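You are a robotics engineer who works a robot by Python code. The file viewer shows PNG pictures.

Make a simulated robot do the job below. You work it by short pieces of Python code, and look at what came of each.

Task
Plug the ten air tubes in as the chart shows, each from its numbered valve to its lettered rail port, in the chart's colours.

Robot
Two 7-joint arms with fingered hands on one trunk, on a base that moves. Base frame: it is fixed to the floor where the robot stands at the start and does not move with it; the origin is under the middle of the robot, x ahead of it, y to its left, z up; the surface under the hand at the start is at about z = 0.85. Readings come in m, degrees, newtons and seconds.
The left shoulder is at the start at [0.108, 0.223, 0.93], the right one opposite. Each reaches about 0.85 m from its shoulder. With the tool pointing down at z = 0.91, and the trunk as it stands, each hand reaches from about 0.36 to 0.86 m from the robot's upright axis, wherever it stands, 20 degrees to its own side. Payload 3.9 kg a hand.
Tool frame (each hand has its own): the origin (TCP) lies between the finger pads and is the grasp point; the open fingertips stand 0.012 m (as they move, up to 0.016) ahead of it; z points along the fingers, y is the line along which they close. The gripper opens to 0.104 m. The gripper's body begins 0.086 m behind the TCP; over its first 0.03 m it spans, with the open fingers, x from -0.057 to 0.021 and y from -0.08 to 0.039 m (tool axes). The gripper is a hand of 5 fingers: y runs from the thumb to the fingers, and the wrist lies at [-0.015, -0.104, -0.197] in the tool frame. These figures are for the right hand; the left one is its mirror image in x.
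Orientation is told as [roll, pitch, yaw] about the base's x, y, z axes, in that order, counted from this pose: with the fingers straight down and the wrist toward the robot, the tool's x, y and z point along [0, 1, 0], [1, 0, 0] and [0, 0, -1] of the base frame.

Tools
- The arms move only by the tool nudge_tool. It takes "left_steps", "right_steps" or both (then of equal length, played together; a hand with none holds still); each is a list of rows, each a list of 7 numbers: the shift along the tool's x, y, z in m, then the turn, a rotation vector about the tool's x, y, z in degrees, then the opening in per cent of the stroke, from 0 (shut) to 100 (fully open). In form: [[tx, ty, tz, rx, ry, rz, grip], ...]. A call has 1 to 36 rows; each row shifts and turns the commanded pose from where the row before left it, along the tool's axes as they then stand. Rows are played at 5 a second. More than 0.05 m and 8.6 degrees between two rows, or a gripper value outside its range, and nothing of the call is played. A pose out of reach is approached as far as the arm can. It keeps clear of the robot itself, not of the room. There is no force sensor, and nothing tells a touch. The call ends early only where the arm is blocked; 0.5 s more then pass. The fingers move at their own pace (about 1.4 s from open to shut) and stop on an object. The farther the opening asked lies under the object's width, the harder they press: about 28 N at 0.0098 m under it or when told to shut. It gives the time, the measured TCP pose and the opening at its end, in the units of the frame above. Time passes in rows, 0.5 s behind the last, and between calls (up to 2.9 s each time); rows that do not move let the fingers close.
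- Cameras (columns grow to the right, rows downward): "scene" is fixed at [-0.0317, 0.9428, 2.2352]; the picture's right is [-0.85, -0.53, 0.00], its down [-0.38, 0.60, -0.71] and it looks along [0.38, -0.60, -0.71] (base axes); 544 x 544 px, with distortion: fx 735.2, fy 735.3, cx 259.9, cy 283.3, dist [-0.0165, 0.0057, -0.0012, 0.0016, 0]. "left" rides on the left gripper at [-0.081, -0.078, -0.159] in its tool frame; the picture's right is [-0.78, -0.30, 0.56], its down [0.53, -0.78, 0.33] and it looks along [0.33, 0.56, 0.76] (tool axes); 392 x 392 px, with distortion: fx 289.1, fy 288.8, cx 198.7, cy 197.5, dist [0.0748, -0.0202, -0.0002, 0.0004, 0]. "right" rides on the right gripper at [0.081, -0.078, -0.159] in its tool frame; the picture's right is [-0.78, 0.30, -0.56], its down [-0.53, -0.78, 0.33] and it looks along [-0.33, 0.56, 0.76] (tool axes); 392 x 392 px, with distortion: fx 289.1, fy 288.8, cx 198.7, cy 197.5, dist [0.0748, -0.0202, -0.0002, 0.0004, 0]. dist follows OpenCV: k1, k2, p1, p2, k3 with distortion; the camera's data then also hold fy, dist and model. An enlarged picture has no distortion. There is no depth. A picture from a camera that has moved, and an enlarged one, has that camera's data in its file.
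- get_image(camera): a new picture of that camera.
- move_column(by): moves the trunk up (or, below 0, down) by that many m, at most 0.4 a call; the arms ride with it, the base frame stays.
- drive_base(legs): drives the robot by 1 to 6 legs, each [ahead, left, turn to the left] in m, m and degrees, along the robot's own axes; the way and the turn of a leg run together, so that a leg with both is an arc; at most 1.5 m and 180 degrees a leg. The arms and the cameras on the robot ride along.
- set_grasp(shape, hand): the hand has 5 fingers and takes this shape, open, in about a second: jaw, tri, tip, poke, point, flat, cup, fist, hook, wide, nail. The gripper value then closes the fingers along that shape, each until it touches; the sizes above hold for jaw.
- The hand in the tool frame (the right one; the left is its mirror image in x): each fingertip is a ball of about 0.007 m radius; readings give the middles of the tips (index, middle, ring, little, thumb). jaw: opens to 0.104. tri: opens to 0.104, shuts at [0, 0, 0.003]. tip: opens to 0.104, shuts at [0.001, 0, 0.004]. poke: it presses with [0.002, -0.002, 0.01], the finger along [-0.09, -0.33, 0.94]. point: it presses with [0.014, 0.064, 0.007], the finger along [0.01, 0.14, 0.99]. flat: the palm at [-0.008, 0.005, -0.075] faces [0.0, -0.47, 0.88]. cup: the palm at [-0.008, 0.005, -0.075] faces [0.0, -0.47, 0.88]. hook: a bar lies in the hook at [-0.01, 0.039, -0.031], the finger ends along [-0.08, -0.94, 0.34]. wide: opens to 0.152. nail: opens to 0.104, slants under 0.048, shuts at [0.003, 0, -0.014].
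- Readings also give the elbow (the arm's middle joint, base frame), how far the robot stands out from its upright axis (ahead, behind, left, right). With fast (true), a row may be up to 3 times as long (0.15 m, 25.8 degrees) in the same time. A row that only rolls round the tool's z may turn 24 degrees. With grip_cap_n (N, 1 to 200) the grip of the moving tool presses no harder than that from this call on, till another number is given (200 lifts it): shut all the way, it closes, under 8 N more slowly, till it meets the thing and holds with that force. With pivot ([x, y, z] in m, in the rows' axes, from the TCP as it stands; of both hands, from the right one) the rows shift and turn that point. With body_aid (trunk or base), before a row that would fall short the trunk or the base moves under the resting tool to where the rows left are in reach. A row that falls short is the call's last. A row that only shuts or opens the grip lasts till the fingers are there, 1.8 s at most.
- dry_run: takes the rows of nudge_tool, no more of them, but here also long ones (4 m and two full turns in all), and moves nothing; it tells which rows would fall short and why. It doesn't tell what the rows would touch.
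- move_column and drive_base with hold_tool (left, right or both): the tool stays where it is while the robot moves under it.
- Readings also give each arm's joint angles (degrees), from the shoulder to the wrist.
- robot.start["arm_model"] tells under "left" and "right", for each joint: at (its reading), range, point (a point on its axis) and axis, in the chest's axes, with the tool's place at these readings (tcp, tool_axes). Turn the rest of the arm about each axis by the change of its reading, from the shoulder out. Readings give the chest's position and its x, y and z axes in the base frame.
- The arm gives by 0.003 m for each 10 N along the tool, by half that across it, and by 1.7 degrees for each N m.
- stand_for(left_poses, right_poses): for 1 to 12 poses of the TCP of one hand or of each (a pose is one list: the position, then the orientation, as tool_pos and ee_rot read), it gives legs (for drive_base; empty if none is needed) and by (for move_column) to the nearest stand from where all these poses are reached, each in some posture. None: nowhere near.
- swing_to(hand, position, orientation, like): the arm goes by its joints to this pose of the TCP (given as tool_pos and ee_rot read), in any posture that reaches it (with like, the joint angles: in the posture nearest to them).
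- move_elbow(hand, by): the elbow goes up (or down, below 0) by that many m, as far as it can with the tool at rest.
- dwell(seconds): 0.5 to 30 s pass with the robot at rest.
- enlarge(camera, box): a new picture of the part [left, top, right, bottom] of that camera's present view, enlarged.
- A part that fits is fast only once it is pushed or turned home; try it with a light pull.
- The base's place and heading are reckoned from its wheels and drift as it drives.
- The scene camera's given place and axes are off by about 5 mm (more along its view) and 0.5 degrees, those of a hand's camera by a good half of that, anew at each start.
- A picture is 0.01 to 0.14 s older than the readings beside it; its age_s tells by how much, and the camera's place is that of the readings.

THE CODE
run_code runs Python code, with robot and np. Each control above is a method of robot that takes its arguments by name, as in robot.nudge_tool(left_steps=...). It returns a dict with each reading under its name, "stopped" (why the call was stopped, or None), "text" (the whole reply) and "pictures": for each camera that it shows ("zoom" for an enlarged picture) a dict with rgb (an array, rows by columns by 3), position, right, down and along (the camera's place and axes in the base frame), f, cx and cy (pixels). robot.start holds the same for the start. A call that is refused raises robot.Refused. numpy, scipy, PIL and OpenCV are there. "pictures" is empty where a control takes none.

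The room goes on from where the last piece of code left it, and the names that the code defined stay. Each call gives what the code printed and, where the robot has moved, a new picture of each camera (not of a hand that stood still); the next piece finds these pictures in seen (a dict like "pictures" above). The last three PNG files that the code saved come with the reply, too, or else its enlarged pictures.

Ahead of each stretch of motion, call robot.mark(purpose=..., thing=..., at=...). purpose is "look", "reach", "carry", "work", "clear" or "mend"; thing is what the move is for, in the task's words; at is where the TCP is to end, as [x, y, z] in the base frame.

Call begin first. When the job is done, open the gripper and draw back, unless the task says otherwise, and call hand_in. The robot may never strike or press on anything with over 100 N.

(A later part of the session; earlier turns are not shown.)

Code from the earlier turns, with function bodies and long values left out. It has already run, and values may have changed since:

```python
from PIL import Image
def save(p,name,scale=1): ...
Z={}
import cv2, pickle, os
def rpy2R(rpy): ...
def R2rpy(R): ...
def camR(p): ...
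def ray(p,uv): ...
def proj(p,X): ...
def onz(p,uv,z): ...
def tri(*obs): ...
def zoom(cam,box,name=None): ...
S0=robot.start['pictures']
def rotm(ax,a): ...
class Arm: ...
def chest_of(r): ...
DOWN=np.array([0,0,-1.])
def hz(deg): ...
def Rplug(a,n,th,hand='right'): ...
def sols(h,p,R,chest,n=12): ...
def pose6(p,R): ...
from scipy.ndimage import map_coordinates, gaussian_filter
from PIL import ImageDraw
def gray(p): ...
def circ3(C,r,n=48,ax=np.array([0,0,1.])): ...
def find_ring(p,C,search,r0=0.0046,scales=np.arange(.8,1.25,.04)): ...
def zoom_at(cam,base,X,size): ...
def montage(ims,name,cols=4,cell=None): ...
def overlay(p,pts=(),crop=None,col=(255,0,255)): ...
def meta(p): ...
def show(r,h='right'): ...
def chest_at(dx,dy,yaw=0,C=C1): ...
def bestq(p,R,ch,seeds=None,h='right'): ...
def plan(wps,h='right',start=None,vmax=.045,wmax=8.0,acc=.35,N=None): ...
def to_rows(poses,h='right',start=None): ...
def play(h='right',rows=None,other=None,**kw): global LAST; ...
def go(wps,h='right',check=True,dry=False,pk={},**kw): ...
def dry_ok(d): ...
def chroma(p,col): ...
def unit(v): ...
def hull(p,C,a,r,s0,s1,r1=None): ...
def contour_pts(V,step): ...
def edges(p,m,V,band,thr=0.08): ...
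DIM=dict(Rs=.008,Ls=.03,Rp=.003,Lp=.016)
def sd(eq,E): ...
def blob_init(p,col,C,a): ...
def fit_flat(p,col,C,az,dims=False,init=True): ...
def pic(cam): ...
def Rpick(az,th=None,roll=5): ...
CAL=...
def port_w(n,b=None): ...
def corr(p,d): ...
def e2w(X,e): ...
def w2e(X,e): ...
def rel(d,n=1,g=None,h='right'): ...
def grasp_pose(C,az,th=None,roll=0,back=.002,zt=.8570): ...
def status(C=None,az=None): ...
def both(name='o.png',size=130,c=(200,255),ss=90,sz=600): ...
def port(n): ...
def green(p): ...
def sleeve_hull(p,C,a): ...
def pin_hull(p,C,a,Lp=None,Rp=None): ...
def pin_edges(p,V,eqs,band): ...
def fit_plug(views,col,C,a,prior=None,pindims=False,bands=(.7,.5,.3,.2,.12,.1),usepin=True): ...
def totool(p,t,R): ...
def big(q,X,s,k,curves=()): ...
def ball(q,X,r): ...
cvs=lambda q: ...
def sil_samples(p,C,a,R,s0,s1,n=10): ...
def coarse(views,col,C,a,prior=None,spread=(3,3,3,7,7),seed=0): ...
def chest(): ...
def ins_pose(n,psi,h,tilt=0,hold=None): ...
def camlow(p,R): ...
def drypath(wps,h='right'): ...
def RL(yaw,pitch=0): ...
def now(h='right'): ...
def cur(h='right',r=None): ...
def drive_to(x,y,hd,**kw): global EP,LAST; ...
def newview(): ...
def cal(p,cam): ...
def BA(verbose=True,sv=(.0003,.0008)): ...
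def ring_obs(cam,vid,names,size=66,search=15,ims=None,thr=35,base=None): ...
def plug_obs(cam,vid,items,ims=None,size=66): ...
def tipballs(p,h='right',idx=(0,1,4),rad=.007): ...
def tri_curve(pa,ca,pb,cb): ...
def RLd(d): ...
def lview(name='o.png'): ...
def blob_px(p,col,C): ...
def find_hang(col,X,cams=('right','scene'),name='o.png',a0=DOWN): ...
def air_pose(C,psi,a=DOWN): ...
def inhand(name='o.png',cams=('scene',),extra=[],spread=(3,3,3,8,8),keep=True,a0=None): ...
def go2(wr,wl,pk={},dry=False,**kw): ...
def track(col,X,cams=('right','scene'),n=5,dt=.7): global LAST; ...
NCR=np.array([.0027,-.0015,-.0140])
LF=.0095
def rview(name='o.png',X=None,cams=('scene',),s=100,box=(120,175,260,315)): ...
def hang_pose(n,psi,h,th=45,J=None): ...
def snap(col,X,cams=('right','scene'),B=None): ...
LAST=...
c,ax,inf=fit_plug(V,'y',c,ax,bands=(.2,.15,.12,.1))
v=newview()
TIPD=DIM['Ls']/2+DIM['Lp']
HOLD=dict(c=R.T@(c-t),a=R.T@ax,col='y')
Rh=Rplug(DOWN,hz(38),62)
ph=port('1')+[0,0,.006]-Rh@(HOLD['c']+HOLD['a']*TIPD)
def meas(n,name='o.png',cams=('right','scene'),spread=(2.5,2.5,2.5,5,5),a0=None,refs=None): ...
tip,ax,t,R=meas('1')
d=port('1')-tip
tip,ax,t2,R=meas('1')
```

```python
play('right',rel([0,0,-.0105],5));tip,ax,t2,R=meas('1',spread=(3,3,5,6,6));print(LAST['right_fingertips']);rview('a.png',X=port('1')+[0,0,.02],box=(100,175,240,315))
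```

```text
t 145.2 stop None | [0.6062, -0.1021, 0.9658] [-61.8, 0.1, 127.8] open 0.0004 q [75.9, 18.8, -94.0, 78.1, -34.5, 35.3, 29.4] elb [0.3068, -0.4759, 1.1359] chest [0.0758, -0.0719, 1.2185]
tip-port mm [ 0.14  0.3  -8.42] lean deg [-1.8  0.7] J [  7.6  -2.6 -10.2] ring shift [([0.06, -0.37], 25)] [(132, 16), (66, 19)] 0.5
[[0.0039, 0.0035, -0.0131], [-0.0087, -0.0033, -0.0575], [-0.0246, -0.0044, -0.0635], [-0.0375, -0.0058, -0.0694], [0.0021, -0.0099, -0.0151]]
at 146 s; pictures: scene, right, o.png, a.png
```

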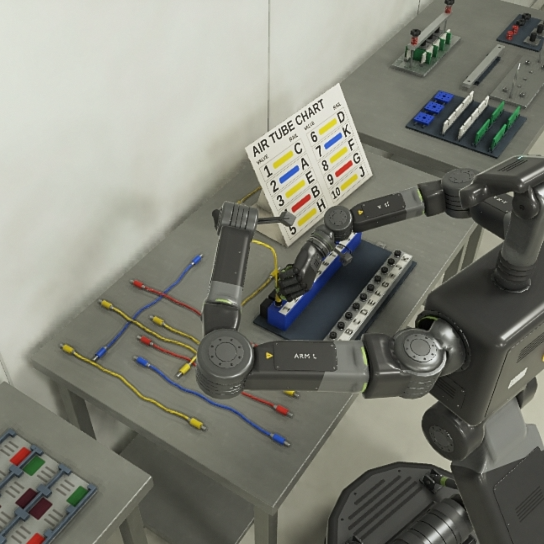

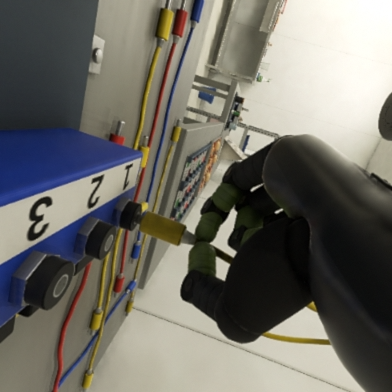

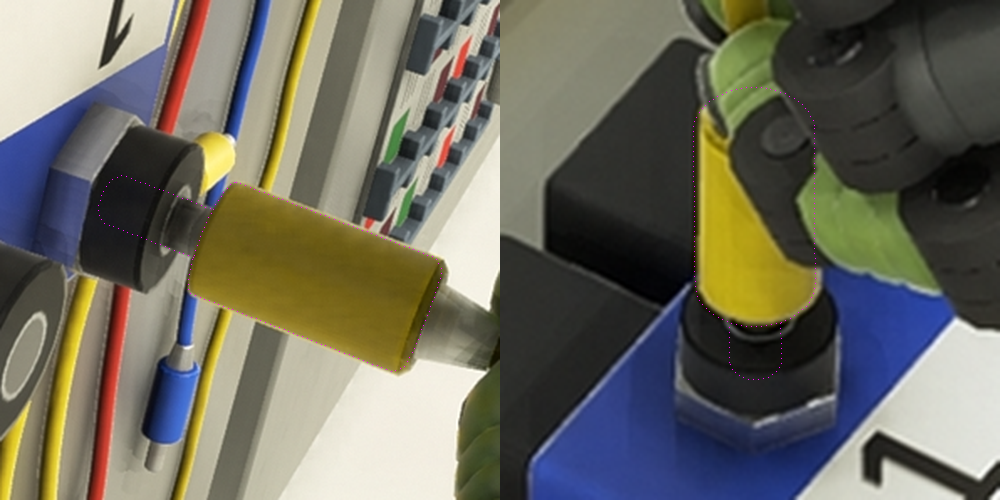

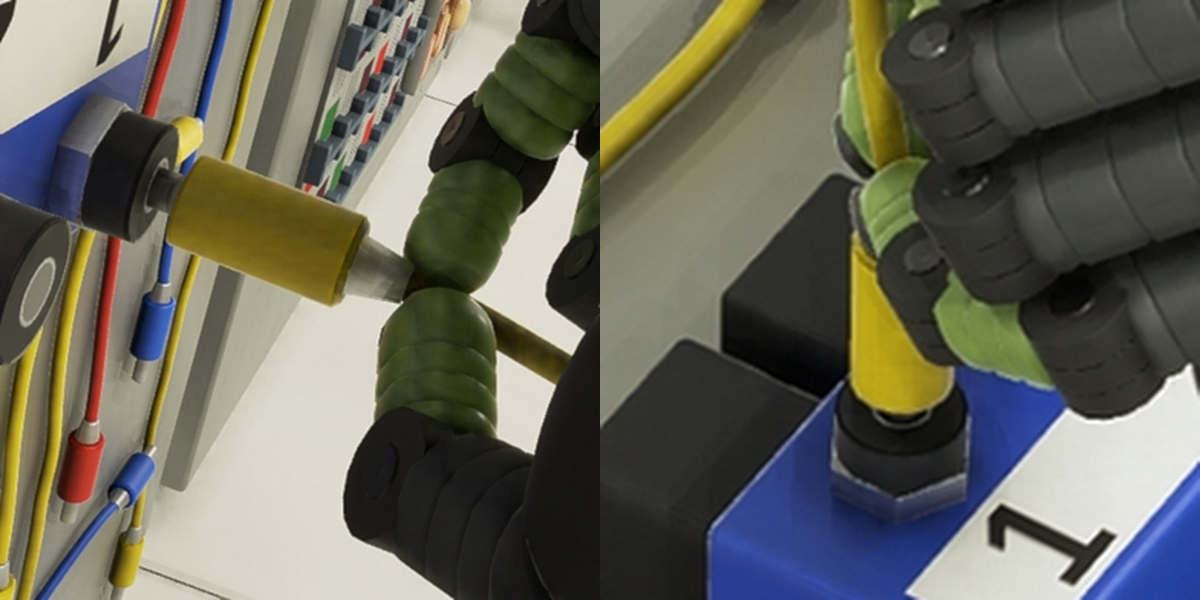

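```python
play('right',rel([0,0,-.004],2));tip,ax,t2,R=meas('1',spread=(3,3,5,6,6));print(t2,LAST['right_fingertips'])
```

```text
t 146.8 stop None | [0.6058, -0.1037, 0.9632] [-61.9, 0.1, 127.9] open 0.0004 q [75.6, 18.9, -94.0, 78.1, -34.5, 35.3, 29.2] elb [0.3071, -0.4769, 1.1339] chest [0.0754, -0.0719, 1.2185]
tip-port mm [ 0.17  0.31 -9.51] lean deg [-0.6  0.5] J [  6.6  -2.3 -10.1] ring shift [([0.29, -0.53], 23)] [(132, 24), (68, 11)] 0.59
[ 0.6063 -0.1021  0.9643] [[0.0036, 0.0049, -0.0125], [-0.0083, -0.0034, -0.0534], [-0.0257, -0.006, -0.0615], [-0.0361, -0.0068, -0.0668], [0.0021, -0.0099, -0.0151]]
at 147 s; pictures: scene, o.png
```

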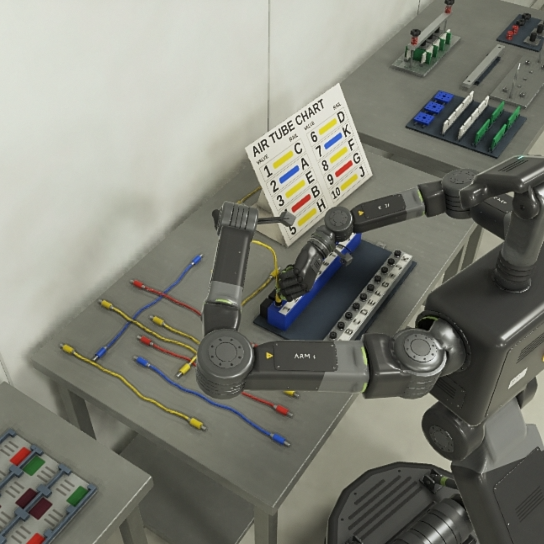

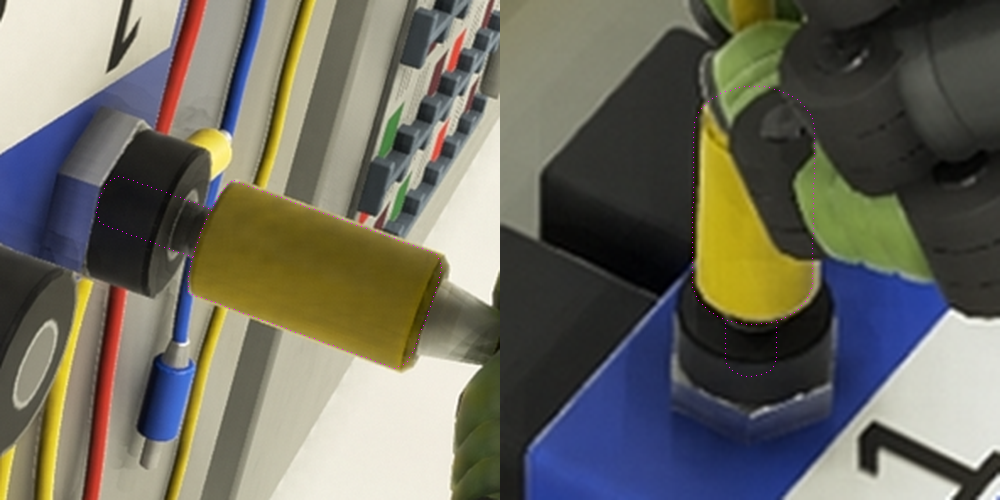

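```python
play('right',rel([0,0,.0075],3));tip,ax,t2,R=meas('1','a.png',spread=(3,3,4,6,6));print(t2)
play('right',rel([0,0,.003],2));tip,ax,t2,R=meas('1','b.png',spread=(3,3,4,6,6));print(t2,LAST['right_fingertips'])
```

```text
t 148.2 stop None | [0.6059, -0.1038, 0.9666] [-61.9, 0.1, 127.8] open 0.0004 q [76.0, 19.1, -94.0, 78.6, -34.6, 35.2, 29.7] elb [0.3062, -0.478, 1.1371] chest [0.0779, -0.073, 1.2194]
tip-port mm [ 0.18  0.29 -9.48] lean deg [-0.9  0.6] J [ 8.9 -3.3 -8.3] ring shift [([0.77, -1.05], 22)] [(132, 26), (72, 13)] 0.63
[ 0.6055 -0.1016  0.9671]
t 150.8 stop None | [0.6054, -0.1038, 0.9666] [-61.8, 0.0, 127.9] open 0.0004 q [76.1, 19.1, -94.1, 78.6, -34.6, 35.2, 29.8] elb [0.3078, -0.4751, 1.1382] chest [0.0781, -0.0731, 1.2194]
tip-port mm [ -0.76  -0.21 -10.62] lean deg [-1.8 -1.2] J [ 8.7 -1.5 -8.7] ring shift [(None, 22)] [(129, 27), (74, 8)] 1.14
[ 0.6067 -0.1019  0.9656] [[0.0033, 0.0042, -0.0128], [-0.0083, -0.0013, -0.0594], [-0.0255, -0.0053, -0.0638], [-0.0368, -0.0057, -0.0702], [0.0032, -0.0098, -0.0148]]
at 151 s; pictures: scene, a.png, b.png
```

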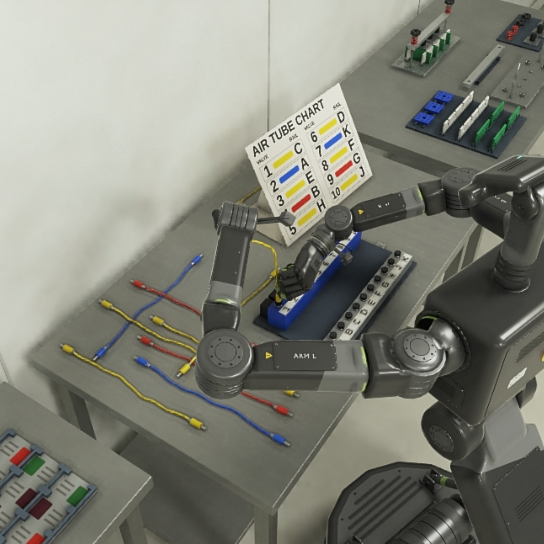

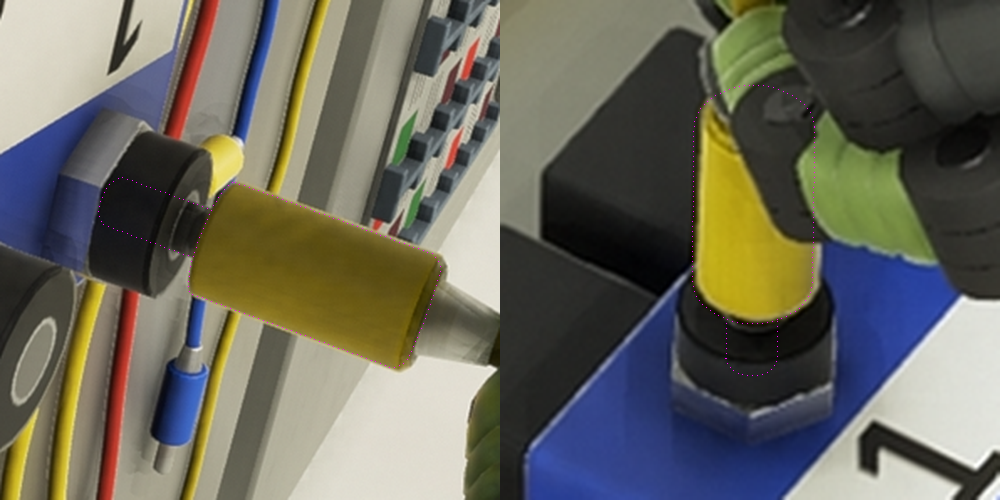

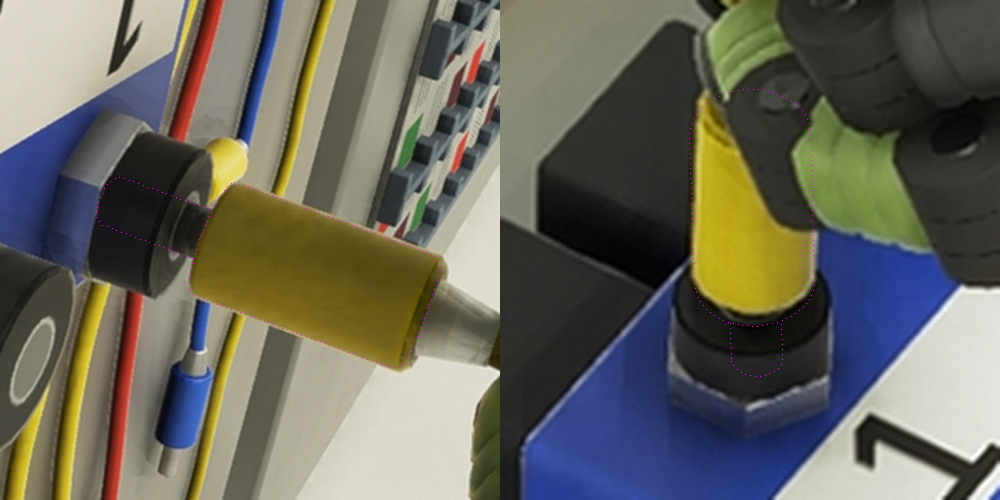

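```python
def gap(n,name=None):
    """height of the sleeve's lower face over the port, from the fixed camera and the hand camera"""
    P=port(n);out=[];ims=[]
    for k in('right','scene'):
        p=cal(zoom_at(k,cal(pic(k),k),P+[0,0,.008],90 if k=='scene' else 66),k);ims.append(overlay(p,[],(proj(p,P+[0,0,.004]),150 if k=='right' else 45)))
    if name:montage(ims,name,2,500)
gap('1','a.png')
play('right',rel([0,0,-.0137],5));print(now()[0],LAST['right_fingertips']);gap('1','b.png');tip,ax,t2,R=meas('1',spread=(2,2,4,4,4))
```

```text
t 152.3 stop None | [0.6068, -0.1015, 0.9597] [-62.0, 0.1, 127.8] open 0.0004 q [75.1, 18.7, -93.8, 77.7, -34.6, 35.3, 28.8] elb [0.3076, -0.4739, 1.1314] chest [0.076, -0.0717, 1.2191]
[ 0.6071 -0.1022  0.9597] [[0.0034, 0.0043, -0.0126], [-0.0083, -0.0029, -0.0525], [-0.0252, -0.0057, -0.0612], [-0.0375, -0.0075, -0.0662], [0.0032, -0.0098, -0.0148]]
tip-port mm [  0.55   1.84 -12.39] lean deg [-0.1  2.5] J [  6.5  -1.9 -10.1] ring shift [(None, -6)] [(131, 14), (63, 9)] 0.63
at 157 s; pictures: scene, right, a.png, b.png, o.png
```

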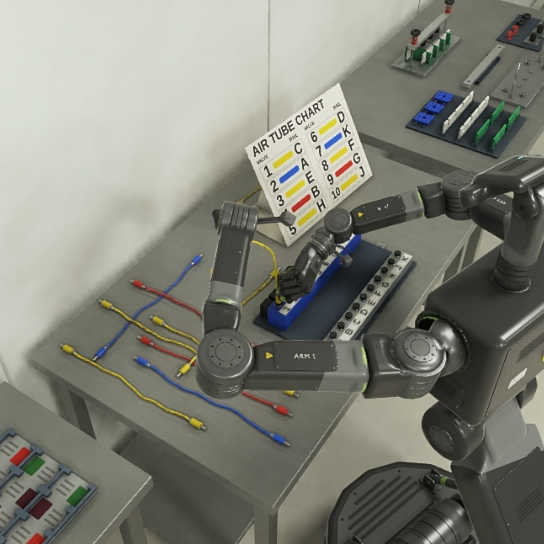

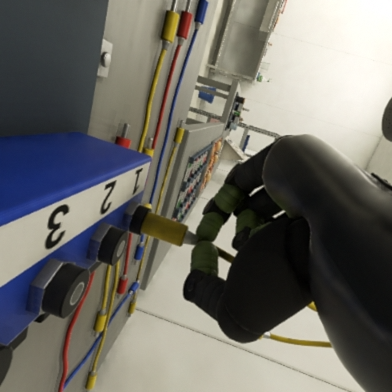

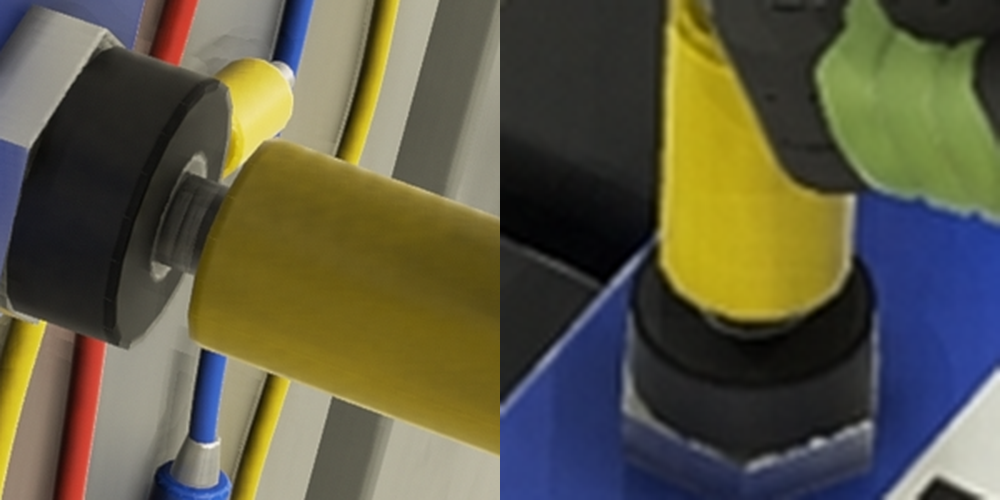

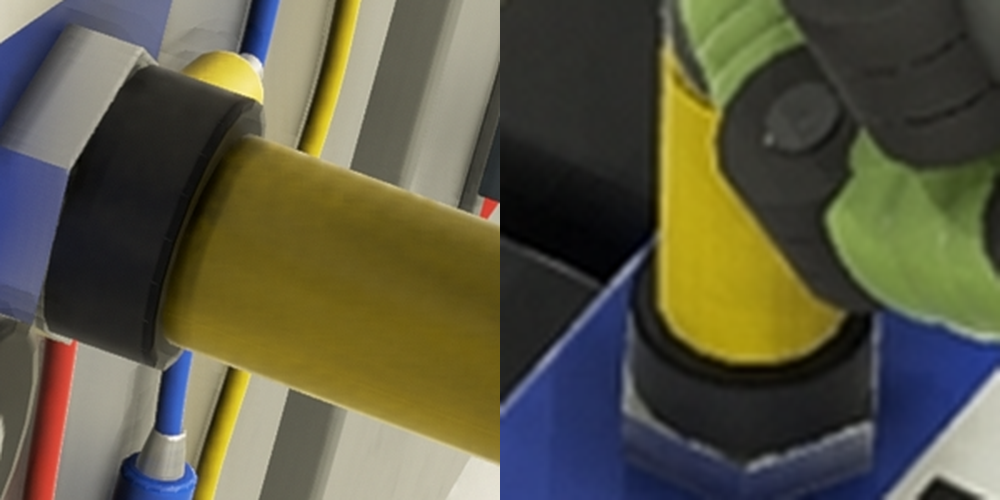

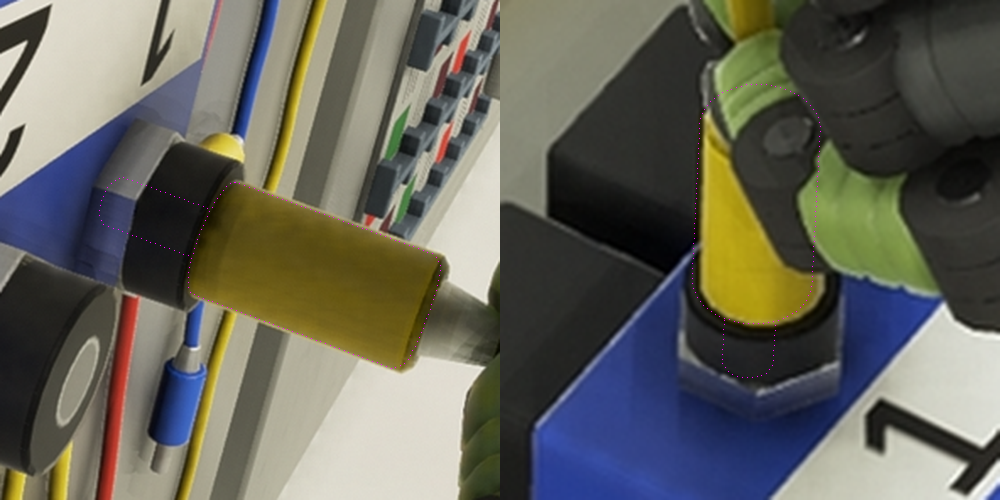

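```python
robot.mark(purpose='clear',thing='yellow air tube in valve 1',at=[0.55,-0.15,1.0])
play('right',rel([0,0,.007],2)+rel([0,0,0],1,20));t,R=now()
Rb=Rplug(DOWN,hz(12),75);Rl=rotm(hz(-10),np.radians(-30))@RL(-10);print(Rl[:,0],Rl[:,2])
robot.mark(purpose='reach',thing='second plug of the yellow air tube of valve 1',at=[0.57,0.03,1.04])
go2([(t-R[:,2]*.045,R,22,.6),((.49,-.09,1.04),Rb,24)],[((.655,-.045,1.137),RL(-48,10),0,.3),((.575,-.01,1.14),Rl,0)],pk=dict(vmax=.015,wmax=4,acc=.15))
save(zoom('scene',[200,210,340,350]),'b.png',2)
```

```text
t 158.7 stop None | [0.6065, -0.1034, 0.9622] [-61.9, 0.1, 128.0] open 0.0216 q [75.5, 19.0, -94.0, 78.3, -34.7, 35.2, 29.3] elb [0.3067, -0.479, 1.1348] chest [0.0767, -0.0734, 1.2184]
[ 0.1504  0.8529 -0.5   ] [-0.0868 -0.4924 -0.866 ]
t 164.2 stop None | [0.489, -0.0909, 1.0392] [-74.9, 0.0, 102.2] open 0.0242 q [96.3, 23.6, -121.4, 127.7, -28.8, -38.3, 36.2] elb [0.3005, -0.5044, 1.2433] chest [0.0758, -0.0721, 1.2239]
t 164.2 stop None | [0.5738, -0.0102, 1.1406] [-30.2, 0.2, -10.0] open 0.0002 q [98.2, 75.0, -81.5, 126.8, 78.9, -60.5, 75.0] elb [0.3737, 0.3909, 1.239] chest [0.0758, -0.0721, 1.2239]
at 165 s; pictures: scene, right, left, b.png
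```

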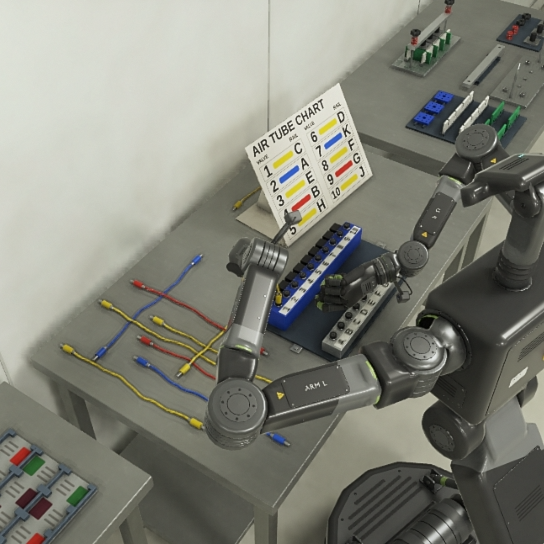

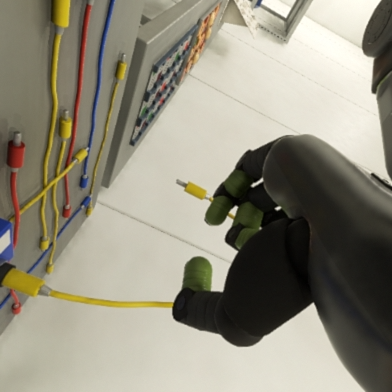

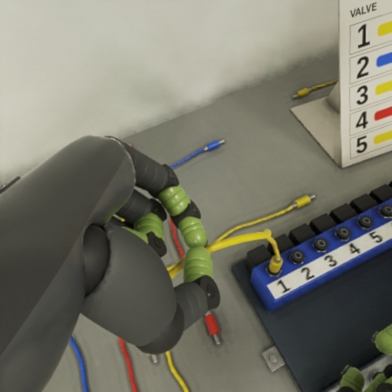

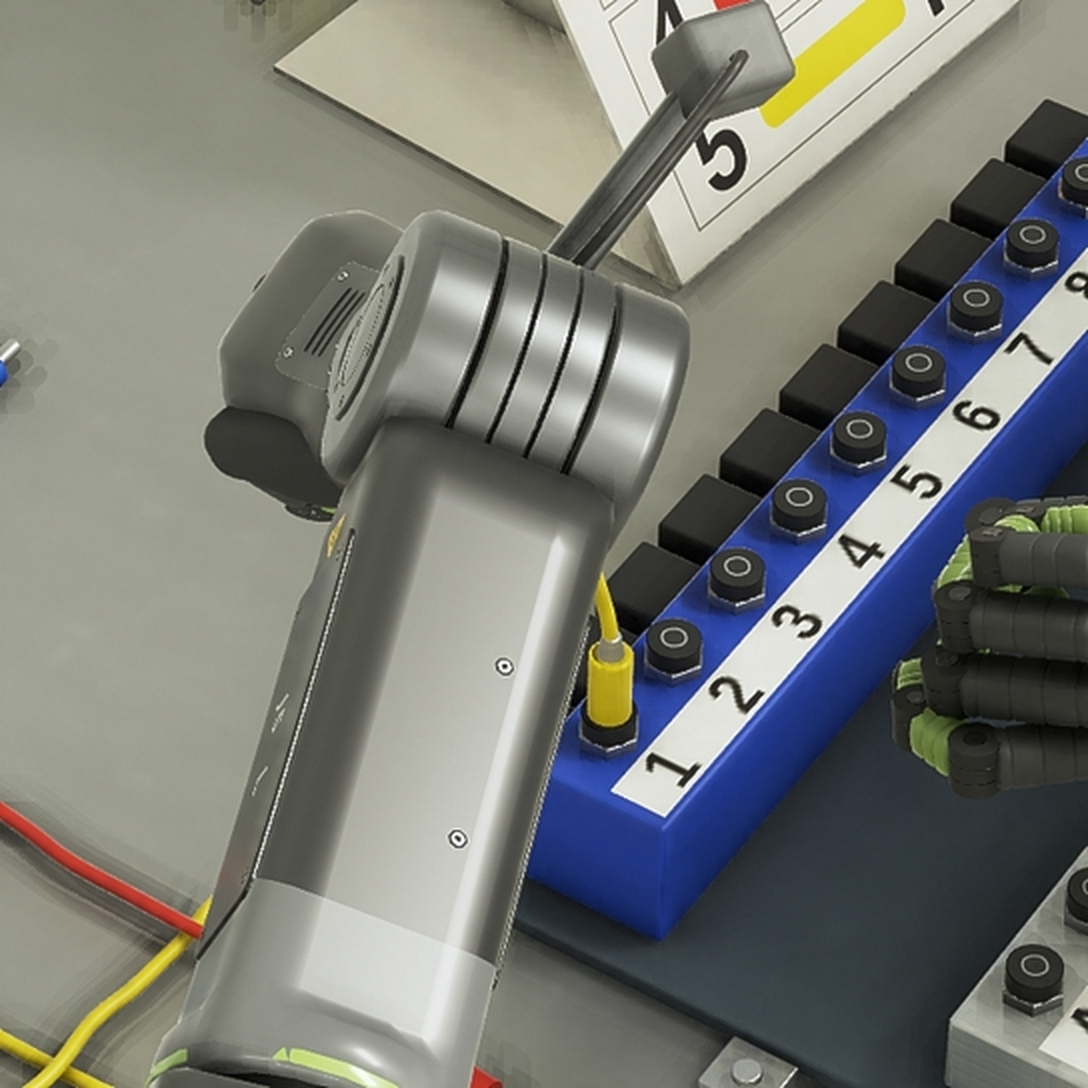

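```python
pR=cal(pic('right'),'right');pL=cal(pic('left'),'left')
a=cal(zoom('right',[163,157,229,223]),'right');b=cal(zoom('left',[122,322,188,388]),'left')
o,d=ray(a,blob_px(a,'y',onz(pR,(196,190),1.03)));X=o+d*.37
c,ax=coarse([a],'y',X,DOWN,lambda c,a:a[:2]/.05,(25,25,4,5,5));c,ax,inf=fit_plug([a],'y',c,ax,prior=lambda c,a:a[:2]/.03,bands=(.2,.15,.12,.1));print(c,ax,inf['med'])
montage(inf['ims']+[overlay(b,[pin_hull(b,c,ax)[0]]).resize((500,500))],'o.png')
```

```text
[0.5739 0.0468 1.037 ] [ 0.0415  0.0437 -0.9982] 1.18
at 167 s; pictures: o.png
```

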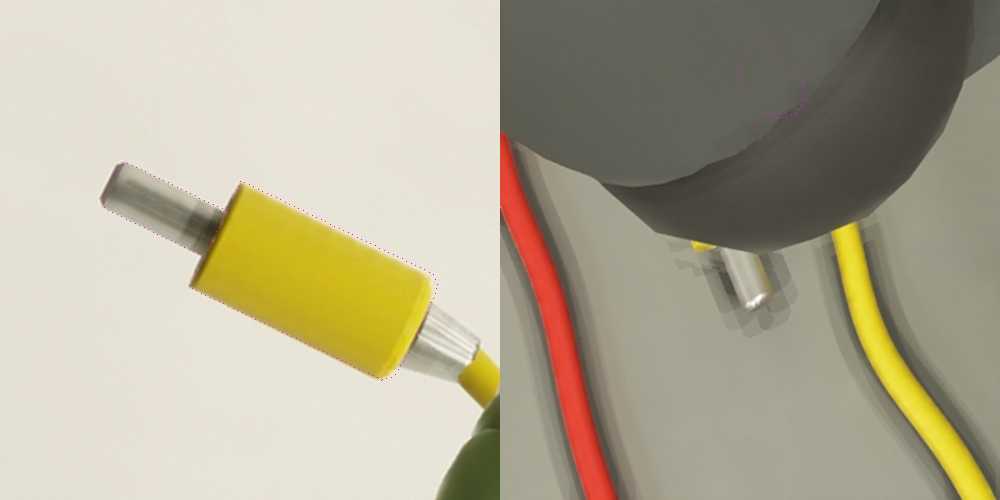

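```python
def refine_edges(p,V,E,band=2.2):
    """move edge points to the half-way colour along the outline's normal"""
    if len(E)==0:return E
    I=p.setdefault('_C',np.stack([gaussian_filter(np.asarray(p['rgb'])[...,k].astype(float),.4) for k in range(3)]))
    X,N=contour_pts(V,1.);i=np.linalg.norm(E[:,None]-X[None],axis=2).argmin(1);N=N[i];t=np.arange(-band-1,band+1.01,.2)
    U=E[:,None,:]+t[None,:,None]*N[:,None,:];a=np.stack([map_coordinates(c,[U[...,1],U[...,0]],order=1,mode='nearest') for c in I],-1)
    ci,co=a[:,:4].mean(1),a[:,-4:].mean(1);d=co-ci;W=np.array([[.3,.59,.11]]);M=4*W.T@W+.25*np.eye(3);dm=d@M
    f=np.clip(np.einsum('ntk,nk->nt',a-ci[:,None],dm)/((d*dm).sum(1)[:,None]+1e-6),0,1);pos=t[0]-.1+.2*(1-f).sum(1)
    return (E+pos[:,None]*N)[np.sqrt((d*dm).sum(1))>25]
def fine(views,col,C,a,prior=None,dims=False,its=3):
    C=np.array(C,float);a=unit(a);u=unit(np.cross(a,[.3,.5,.8]));v=np.cross(a,u);D0=dict(DIM);keys=['Rs','Ls','Lp','Rp'];w=np.zeros(9 if dims else 5)
    def P(w):
        if dims:DIM.update({k:D0[k]+w[5+i]/1e3 for i,k in enumerate(keys)})
        return C+w[:3]/1e3,unit(a+np.radians(w[3])*u+np.radians(w[4])*v)
    M=[gaussian_filter(chroma(p,col),.6) for p in views];G=[cv2.dilate(green(p).astype(np.uint8),np.ones((7,7),np.uint8)) for p in views]
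    for it in range(its):
        c,ax=P(w);ES=[]
        for p,m,g in zip(views,M,G):
            rp=DIM['Rs']*p['f']/((C-p['position'])@p['along']);V,eq=sleeve_hull(p,c,ax);E=edges(p,m,V,max(2.5,.1*rp),thr=.06);ij=np.clip(np.round(E).astype(int),0,g.shape[0]-1);E=E[g[ij[:,1],ij[:,0]]==0]
            Vp,eqp=pin_hull(p,c,ax);fer=hull(p,c,ax,.0048,-DIM['Ls']/2,-DIM['Ls']/2-LF,.0033)[1];E=E[(sd(fer,E)>2)&(sd(eqp,E)>2)]
            ES.append((refine_edges(p,V,E),refine_edges(p,Vp,pin_edges(p,Vp,eq,max(2,.06*rp)),1.2)))
        def f(w):
            c,ax=P(w);r=[w[:5]/np.r_[30,30,30,30,30]]
            for p,(E,E2) in zip(views,ES):
                if len(E):r.append(sd(sleeve_hull(p,c,ax)[1],E)/.7)
                if len(E2):r.append(sd(pin_hull(p,c,ax)[1],E2)/.9)
            if prior is not None:r.append(prior(c,ax))
            return np.concatenate(r)
        npri=len(prior(C,a)) if prior is not None else 0
        for k in range(5):
            f0=f(w);Jc=np.array([(f(w+d)-f0)/.01 for d in np.eye(len(w))*.01]).T;wt=1/np.sqrt(1+(f0/(1.5 if it else 3))**2)
            if npri:wt[-npri:]=1
            w=w-np.linalg.lstsq(Jc*wt[:,None],f0*wt,rcond=None)[0]
    c,ax=P(w);out=dict(DIM);DIM.update(D0);ims=[]
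    for p in views:
        rp=DIM['Rs']*p['f']/((c-p['position'])@p['along']);cc=proj(p,c+ax*.008);s=int(rp*4.2);k=400/(2*s);im=overlay(p,[],(np.floor(cc),s)).resize((400,400),Image.LANCZOS);d=ImageDraw.Draw(im);V,eq=sleeve_hull(p,c,ax);Vp=contour_pts(pin_hull(p,c,ax)[0],5/k)[0]
        for X in np.r_[contour_pts(V,5/k)[0],Vp[sd(eq,Vp)>0]]: x,y=(X-np.floor(cc)+s+.5)*k-.5;d.point((round(x),round(y)),fill=(255,0,255))
        ims.append(im)
    return c,ax,dict(dims=out,n=[(len(x),len(y)) for x,y in ES],med=round(float(np.median(np.abs(f0))),2),ims=ims)
def depthprior(p,C,a0,sd_=1e-5,sa=.003):
    v=unit(C-p['position']);return lambda c,a:np.r_[(c-C)@v/sd_,(a-a0)@v/sa]
ph_,Ah,axh=Z['hang'];c_,a_,inf=fine([ph_],'y',Ah,DOWN,depthprior(ph_,Ah,DOWN),True);print('air',{k:round(v*1e3,2) for k,v in inf['dims'].items()},inf['n'],inf['med'])
for n,col,az in(('y4b','y',175),('y3b','y',179),('r2b','r',181),('b2b','b',179)):
    q=cal(Z[n],'right');X=np.r_[CAL['pl'][n if n!='y4b' else 'y4b_old'],CAL['zp']];c_,a_,inf=fine([q],col,X,hz(az),lambda c,a:np.r_[(c[2]-CAL['zp'])/1e-5,a[2]/.003],True);print(n,{k:round(v*1e3,2) for k,v in inf['dims'].items()},inf['n'],inf['med'])
```

```text
air {'Rs': np.float64(6.74), 'Ls': np.float64(25.94), 'Rp': np.float64(2.92), 'Lp': np.float64(13.71)} [(105, 59)] 0.07
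y4b {'Rs': np.float64(6.85), 'Ls': np.float64(26.15), 'Rp': np.float64(2.88), 'Lp': np.float64(12.65)} [(106, 42)] 0.12
y3b {'Rs': np.float64(6.88), 'Ls': np.float64(25.86), 'Rp': np.float64(2.94), 'Lp': np.float64(12.76)} [(106, 59)] 0.18
r2b {'Rs': np.float64(6.6), 'Ls': np.float64(25.79), 'Rp': np.float64(2.9), 'Lp': np.float64(13.34)} [(100, 51)] 0.24
b2b {'Rs': np.float64(6.7), 'Ls': np.float64(26.02), 'Rp': np.float64(2.92), 'Lp': np.float64(13.56)} [(70, 65)] 0.14
at 167 s; pictures: none, as the robot has not moved
```

```python
DIM.update(Rs=.00676,Ls=.026,Lp=.0134,Rp=.00292);TIPD=DIM['Ls']/2+DIM['Lp'];LF=.0092;JD=DIM['Ls']/2+LF
def hang1(col,X,name='o.png',rng_=(8,8,4),scene=False):
    """a hanging plug from the right camera (and the fixed one, if it sees it)"""
    X=np.array(X,float);B_=cal(pic('right'),'right');p=cal(zoom_at('right',B_,X+[0,0,-.004],int(np.clip(290*.075/np.linalg.norm(X-B_['position']),66,140))),'right');V=[p]
    px=blob_px(p,col,X);o,d=ray(p,px);X=o+d*np.linalg.norm(X-o)
    if scene:V.append(cal(zoom_at('scene',cal(S0['scene'],'scene'),X,90),'scene'))
    c,ax=coarse(V,col,X,DOWN,lambda c,a:a[:2]/.05,(*rng_,5,5));c,ax,inf=fine(V,col,c,ax,prior=lambda c,a:a[:2]/.015,its=4);print('plug',c,np.degrees(ax[:2]).round(1),inf['n'],inf['med']);montage(inf['ims'],name);return c,ax
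Bp,ax=hang1('y',[.574,.047,1.037])
def pinch_pose(C,psi,th=75,up=.0065,h=.003):
    R=Rplug(DOWN,hz(psi),th);return C+[0,0,JD+up]-R@(NCR+[0,0,h]),R
pg,Rg=pinch_pose(Bp,12);print(pg)
go([(pg-.045*hz(12),Rg,24,.5),(pg,Rg,24,.25)],pk=dict(vmax=.03))
Bp,ax=hang1('y',Bp,rng_=(5,5,3));t,R=now();print('pinch point in tool',(R.T@(Bp+[0,0,JD+.0065]-t)*1e3).round(1),LAST['right_fingertips'])
```

```text
plug [0.5819 0.0549 1.0377] [1.2 2.2] [(105, 69)] 0.11
[0.5926 0.0587 1.0661]
t 170.2 stop None | [0.5942, 0.0589, 1.0648] [-74.9, 0.0, 102.1] open 0.0242 q [91.2, -2.4, -106.1, 96.1, -5.6, -29.9, 21.0] elb [0.3657, -0.3688, 1.2154] chest [0.0764, -0.0721, 1.2183]
plug [0.5844 0.054  1.0359] [-0.9 -0.3] [(104, 68)] 0.13
pinch point in tool [  3.2  -3.3 -10.8] [[0.0015, 0.0189, -0.0145], [-0.0083, -0.0029, -0.0468], [-0.0248, -0.0076, -0.0563], [-0.0359, -0.0081, -0.0621], [0.0029, -0.0203, -0.0154]]
at 172 s; pictures: scene, right, o.png
```

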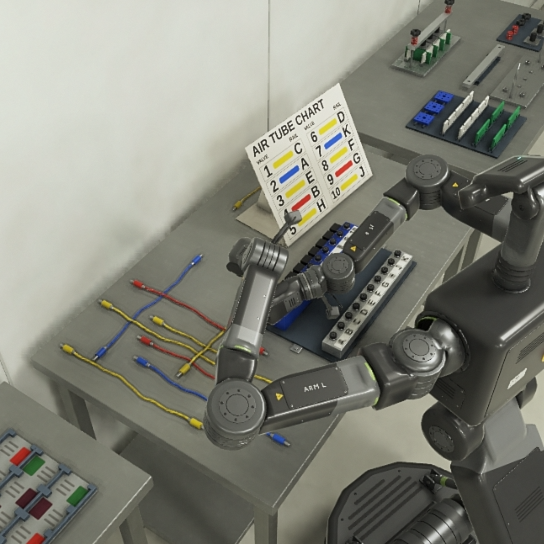

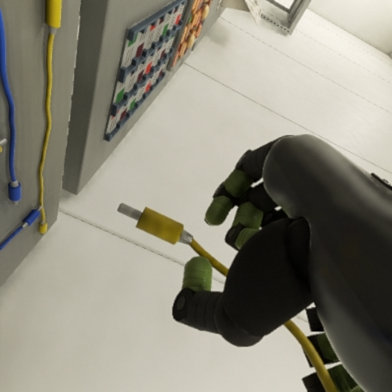

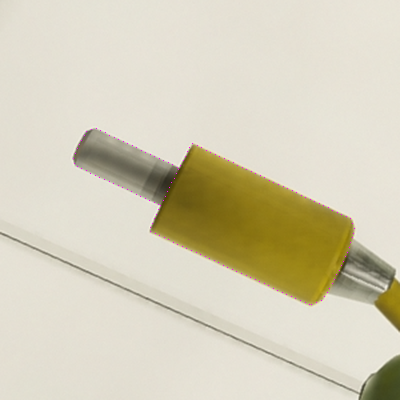

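```python
play('right',rel(R@[.001,-.004,0],1,18)+rel([0,0,0],1,0),grip_cap_n=15);print(LAST['right_fingertips'])
save(zoom('right',[100,165,250,315]),'a.png')
```

```text
t 173.6 stop None | [0.5939, 0.0543, 1.0639] [-74.9, 0.0, 102.1] open 0.0 q [90.2, -1.4, -105.1, 96.5, -4.8, -29.6, 18.7] elb [0.3606, -0.3726, 1.2099] chest [0.0764, -0.072, 1.2178]
[[0.0041, 0.0038, -0.0127], [-0.0091, -0.0038, -0.0463], [-0.0248, -0.0071, -0.0547], [-0.0359, -0.0081, -0.0621], [0.002, -0.0111, -0.0143]]
at 174 s; pictures: scene, right, a.png
```

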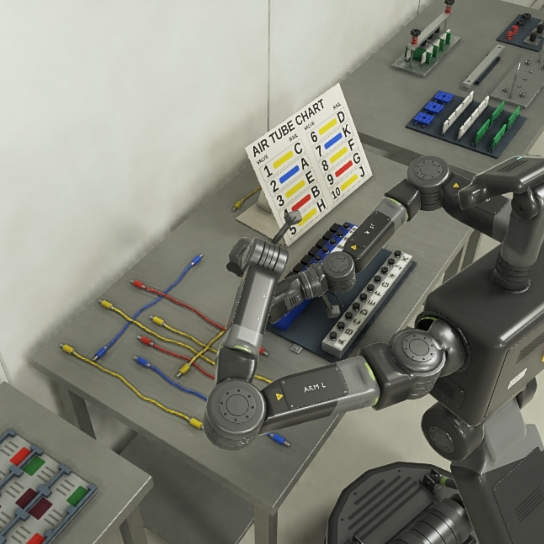

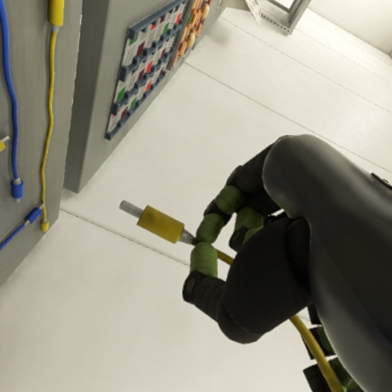

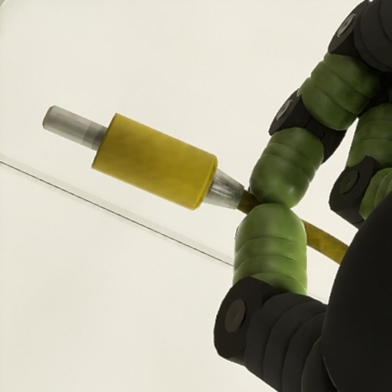

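```python
HOLD=dict(c=np.array([.009,-.002,-.009])+unit([.873,.03,.487])*JD,a=unit([.873,.03,.487]),col='y')
def hover_pose(n,psi,h,th=62):
    R=Rplug(DOWN,hz(psi),th);return port(n)+[0,0,h]-R@(HOLD['c']+HOLD['a']*TIPD),R
tl,Rl=now('left');t,R=now();ph,Rh=hover_pose('C',30,.009)
robot.mark(purpose='carry',thing='yellow air tube to rail port C',at=[float(v) for v in ph])
play('left',rel([0,0,0],1,24,'left'))
go2([(t+[-.01,-.005,0],R,0,.3),((.50,-.07,1.03),Rplug(DOWN,hz(22),68),0),(ph+[0,0,.015],Rh,0,.5),(ph,Rh,0,.25)],[(tl-Rl[:,2]*.04,Rl,24),((.57,.14,1.16),RL(-55),24),((.56,.19,.97),RL(-90),22)],pk=dict(vmax=.028,wmax=6,acc=.25))
save(zoom('scene',[240,240,380,380]),'b.png',2)
```

```text
t 178.1 stop None | [0.5737, -0.0091, 1.1383] [-30.2, 0.2, -10.0] open 0.0247 q [98.8, 74.6, -80.9, 126.6, 79.5, -61.3, 75.1] elb [0.3773, 0.3873, 1.2357] chest [0.0763, -0.072, 1.2178]
t 183.9 stop None | [0.4502, -0.1782, 0.9637] [-61.9, 0.0, 119.7] open 0.0 q [86.7, 45.8, -115.8, 120.2, -13.8, 8.7, 9.9] elb [0.205, -0.5845, 1.1952] chest [0.0752, -0.0739, 1.2199]
t 183.9 stop None | [0.5615, 0.1915, 0.9706] [0.0, 0.1, -89.9] open 0.0239 q [78.7, 88.8, -86.9, 101.1, 122.7, -64.9, -69.9] elb [0.3059, 0.4297, 1.2153] chest [0.0752, -0.0739, 1.2199]
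at 185 s; pictures: scene, right, left, b.png
```

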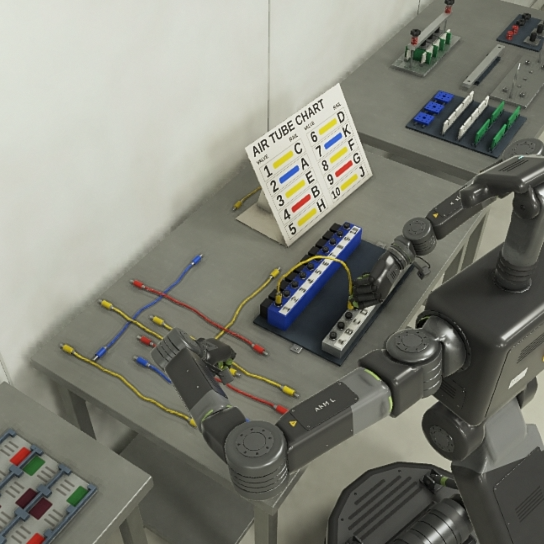

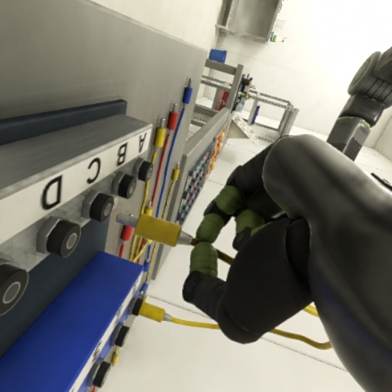

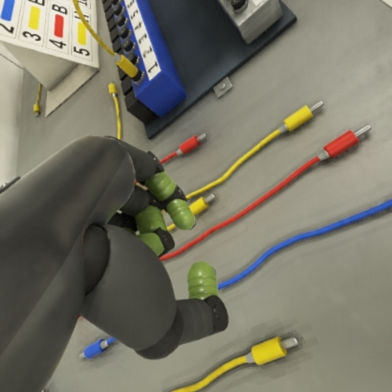

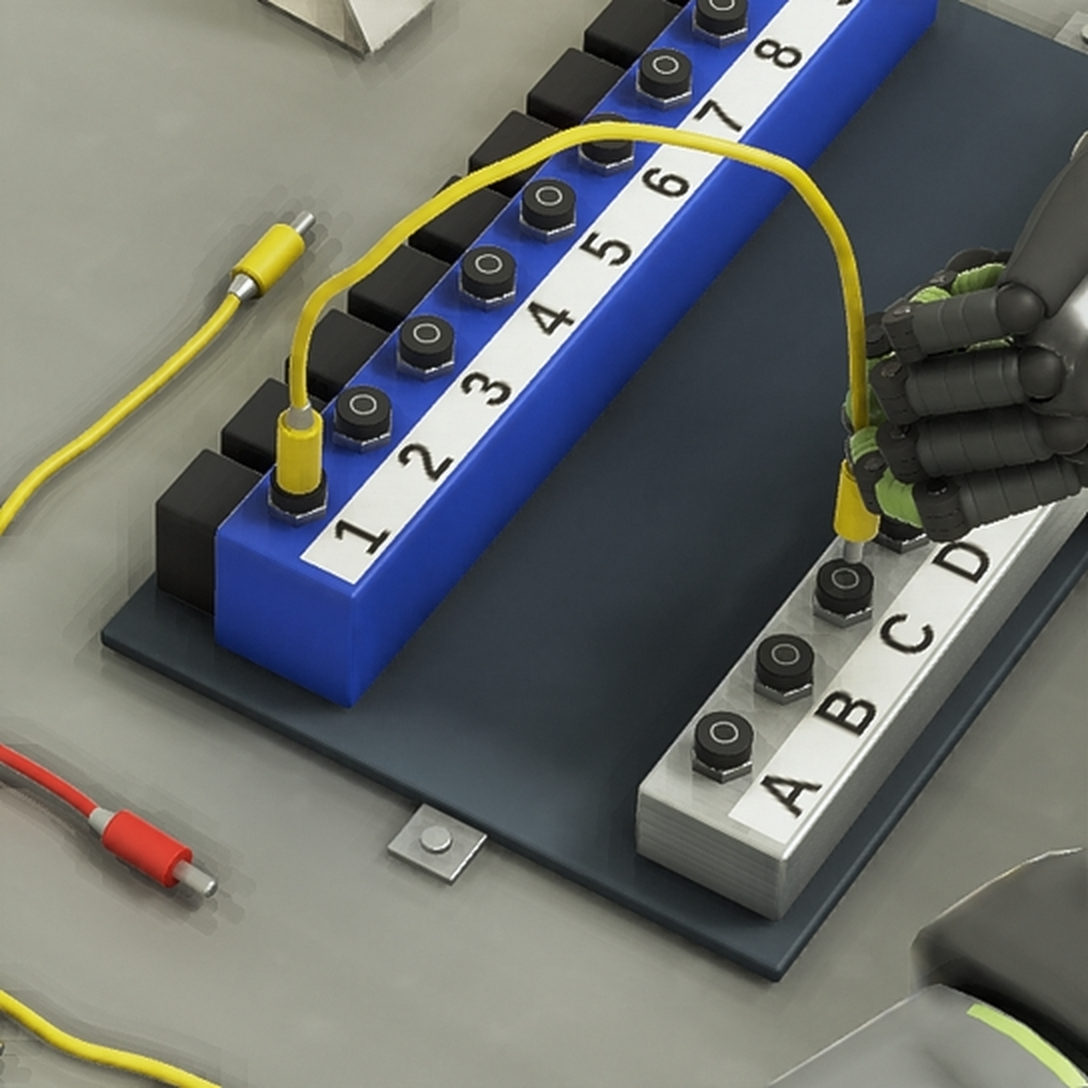

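```python
def meas(n,name='o.png',cams=('right','scene'),spread=(2.5,2.5,2.5,6,6),a0=None):
    t,R=now();a=R@HOLD['a'] if a0 is None else unit(a0);J=t+R@(HOLD['c']-HOLD['a']*JD);C=J+a*JD;B={k:cal(pic(k),k) for k in cams};P=port(n)
    X=C+a*.014;V=[cal(zoom_at(k,B[k],X,90 if k=='scene' else 124),k) for k in cams];sh=[];rings=[]
    for k,p in zip(cams,V):
        px=p['f']/((P-p['position'])@p['along'])/1e3;uv,s,scv,E=find_ring(p,P,(1 if k=='scene' else 3.5)*px,r0=.0039,scales=[1.]);d=uv-proj(p,P)
        ok=scv>(45 if k=='scene' else 15) and abs(s-1)<.08
        if ok:p['cx']+=d[0];p['cy']+=d[1]
        sh.append(((d/px).round(2).tolist() if ok else None,round(scv)))
    c,ax=coarse(V,HOLD['col'],C,a,None,spread);c,ax,inf=fine(V,HOLD['col'],c,ax);HOLD.update(c=R.T@(c-t),a=R.T@ax);tip=c+ax*TIPD
    for p,im in zip(V,inf['ims']):
        rp=DIM['Rs']*p['f']/((c-p['position'])@p['along']);cc=proj(p,c+ax*.008);s=int(rp*4.2);k=400/(2*s);d=ImageDraw.Draw(im)
        for Y in proj(p,circ3(P,.0039,20)):x,y=(Y-np.floor(cc)+s+.5)*k-.5;d.point((round(x),round(y)),fill=(255,0,0))
    print('tip-port mm',((tip-P)*1e3).round(2),'lean deg',np.degrees(ax[:2]).round(1),'J',(R.T@(c-ax*JD-t)*1e3).round(1),'ring shift',sh,inf['n'],inf['med']);montage(inf['ims'],name);return tip,ax,t,R
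tip,ax,t,R=meas('C',spread=(3,3,3,8,8))
```

```text
tip-port mm [-0.48 -2.6   8.83] lean deg [-0.4  0.4] J [ 8.  -3.8 -7.8] ring shift [([-0.72, -1.7], 29), ([-0.01, 0.04], 54)] [(98, 58), (59, 29)] 0.51
at 186 s; pictures: o.png
```

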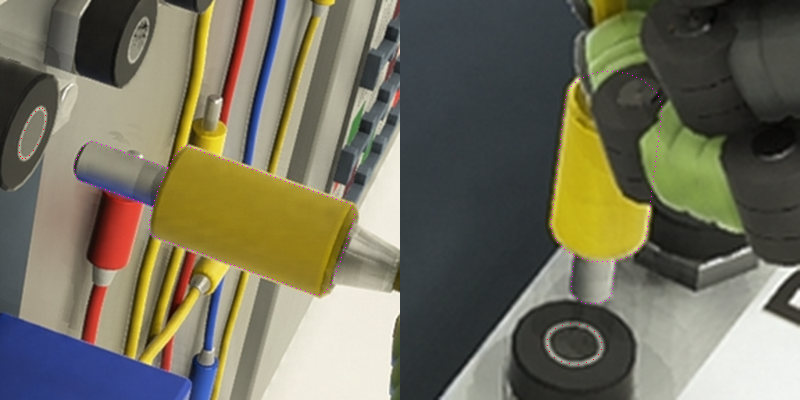

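```python
def enter(n,tip,depth=.004):
    d=port(n)-tip;h=-d[2];k=max(2,int(np.ceil(np.linalg.norm(d[:2])/.002)))
    play('right',rel([d[0],d[1],-(h-.003)],k)+rel([0,0,-.002],1)+rel([0,0,-.001-depth],2))
    tip,ax,t,R=meas(n);e=tip-port(n);return (np.linalg.norm(e[:2])<.0012 and e[2]<-depth+.0015 and np.linalg.norm(ax[:2])<.09),tip
def push(n,tip,total=.0215):
    rest=total+(tip-port(n))[2];play('right',rel([0,0,-rest],6)+rel([0,0,0],1));gap(n,'a.png')
robot.mark(purpose='work',thing='yellow air tube into rail port C',at=[float(v) for v in t+[0,0,-.022]])
ok,tip=enter('C',tip);print(ok)
if ok:push('C',tip)
```

```text
t 188.1 stop None | [0.4498, -0.1746, 0.95] [-61.9, 0.1, 119.7] open 0.0 q [84.0, 45.0, -115.0, 119.0, -14.4, 8.3, 8.7] elb [0.209, -0.5817, 1.1818] chest [0.0751, -0.0738, 1.2199]
tip-port mm [-0.11 -0.15 -2.99] lean deg [-0.2 -0.9] J [ 7.7 -3.6 -9.5] ring shift [([-0.65, -0.97], 28), (None, 25)] [(94, 43), (56, 25)] 0.66
True
t 190.0 stop None | [0.4499, -0.1732, 0.9367] [-62.0, 0.3, 119.8] open 0.0 q [81.0, 44.6, -114.0, 117.4, -15.1, 8.7, 7.2] elb [0.2098, -0.5795, 1.1728] chest [0.0757, -0.0722, 1.2202]
at 190 s; pictures: scene, right, o.png, a.png
```

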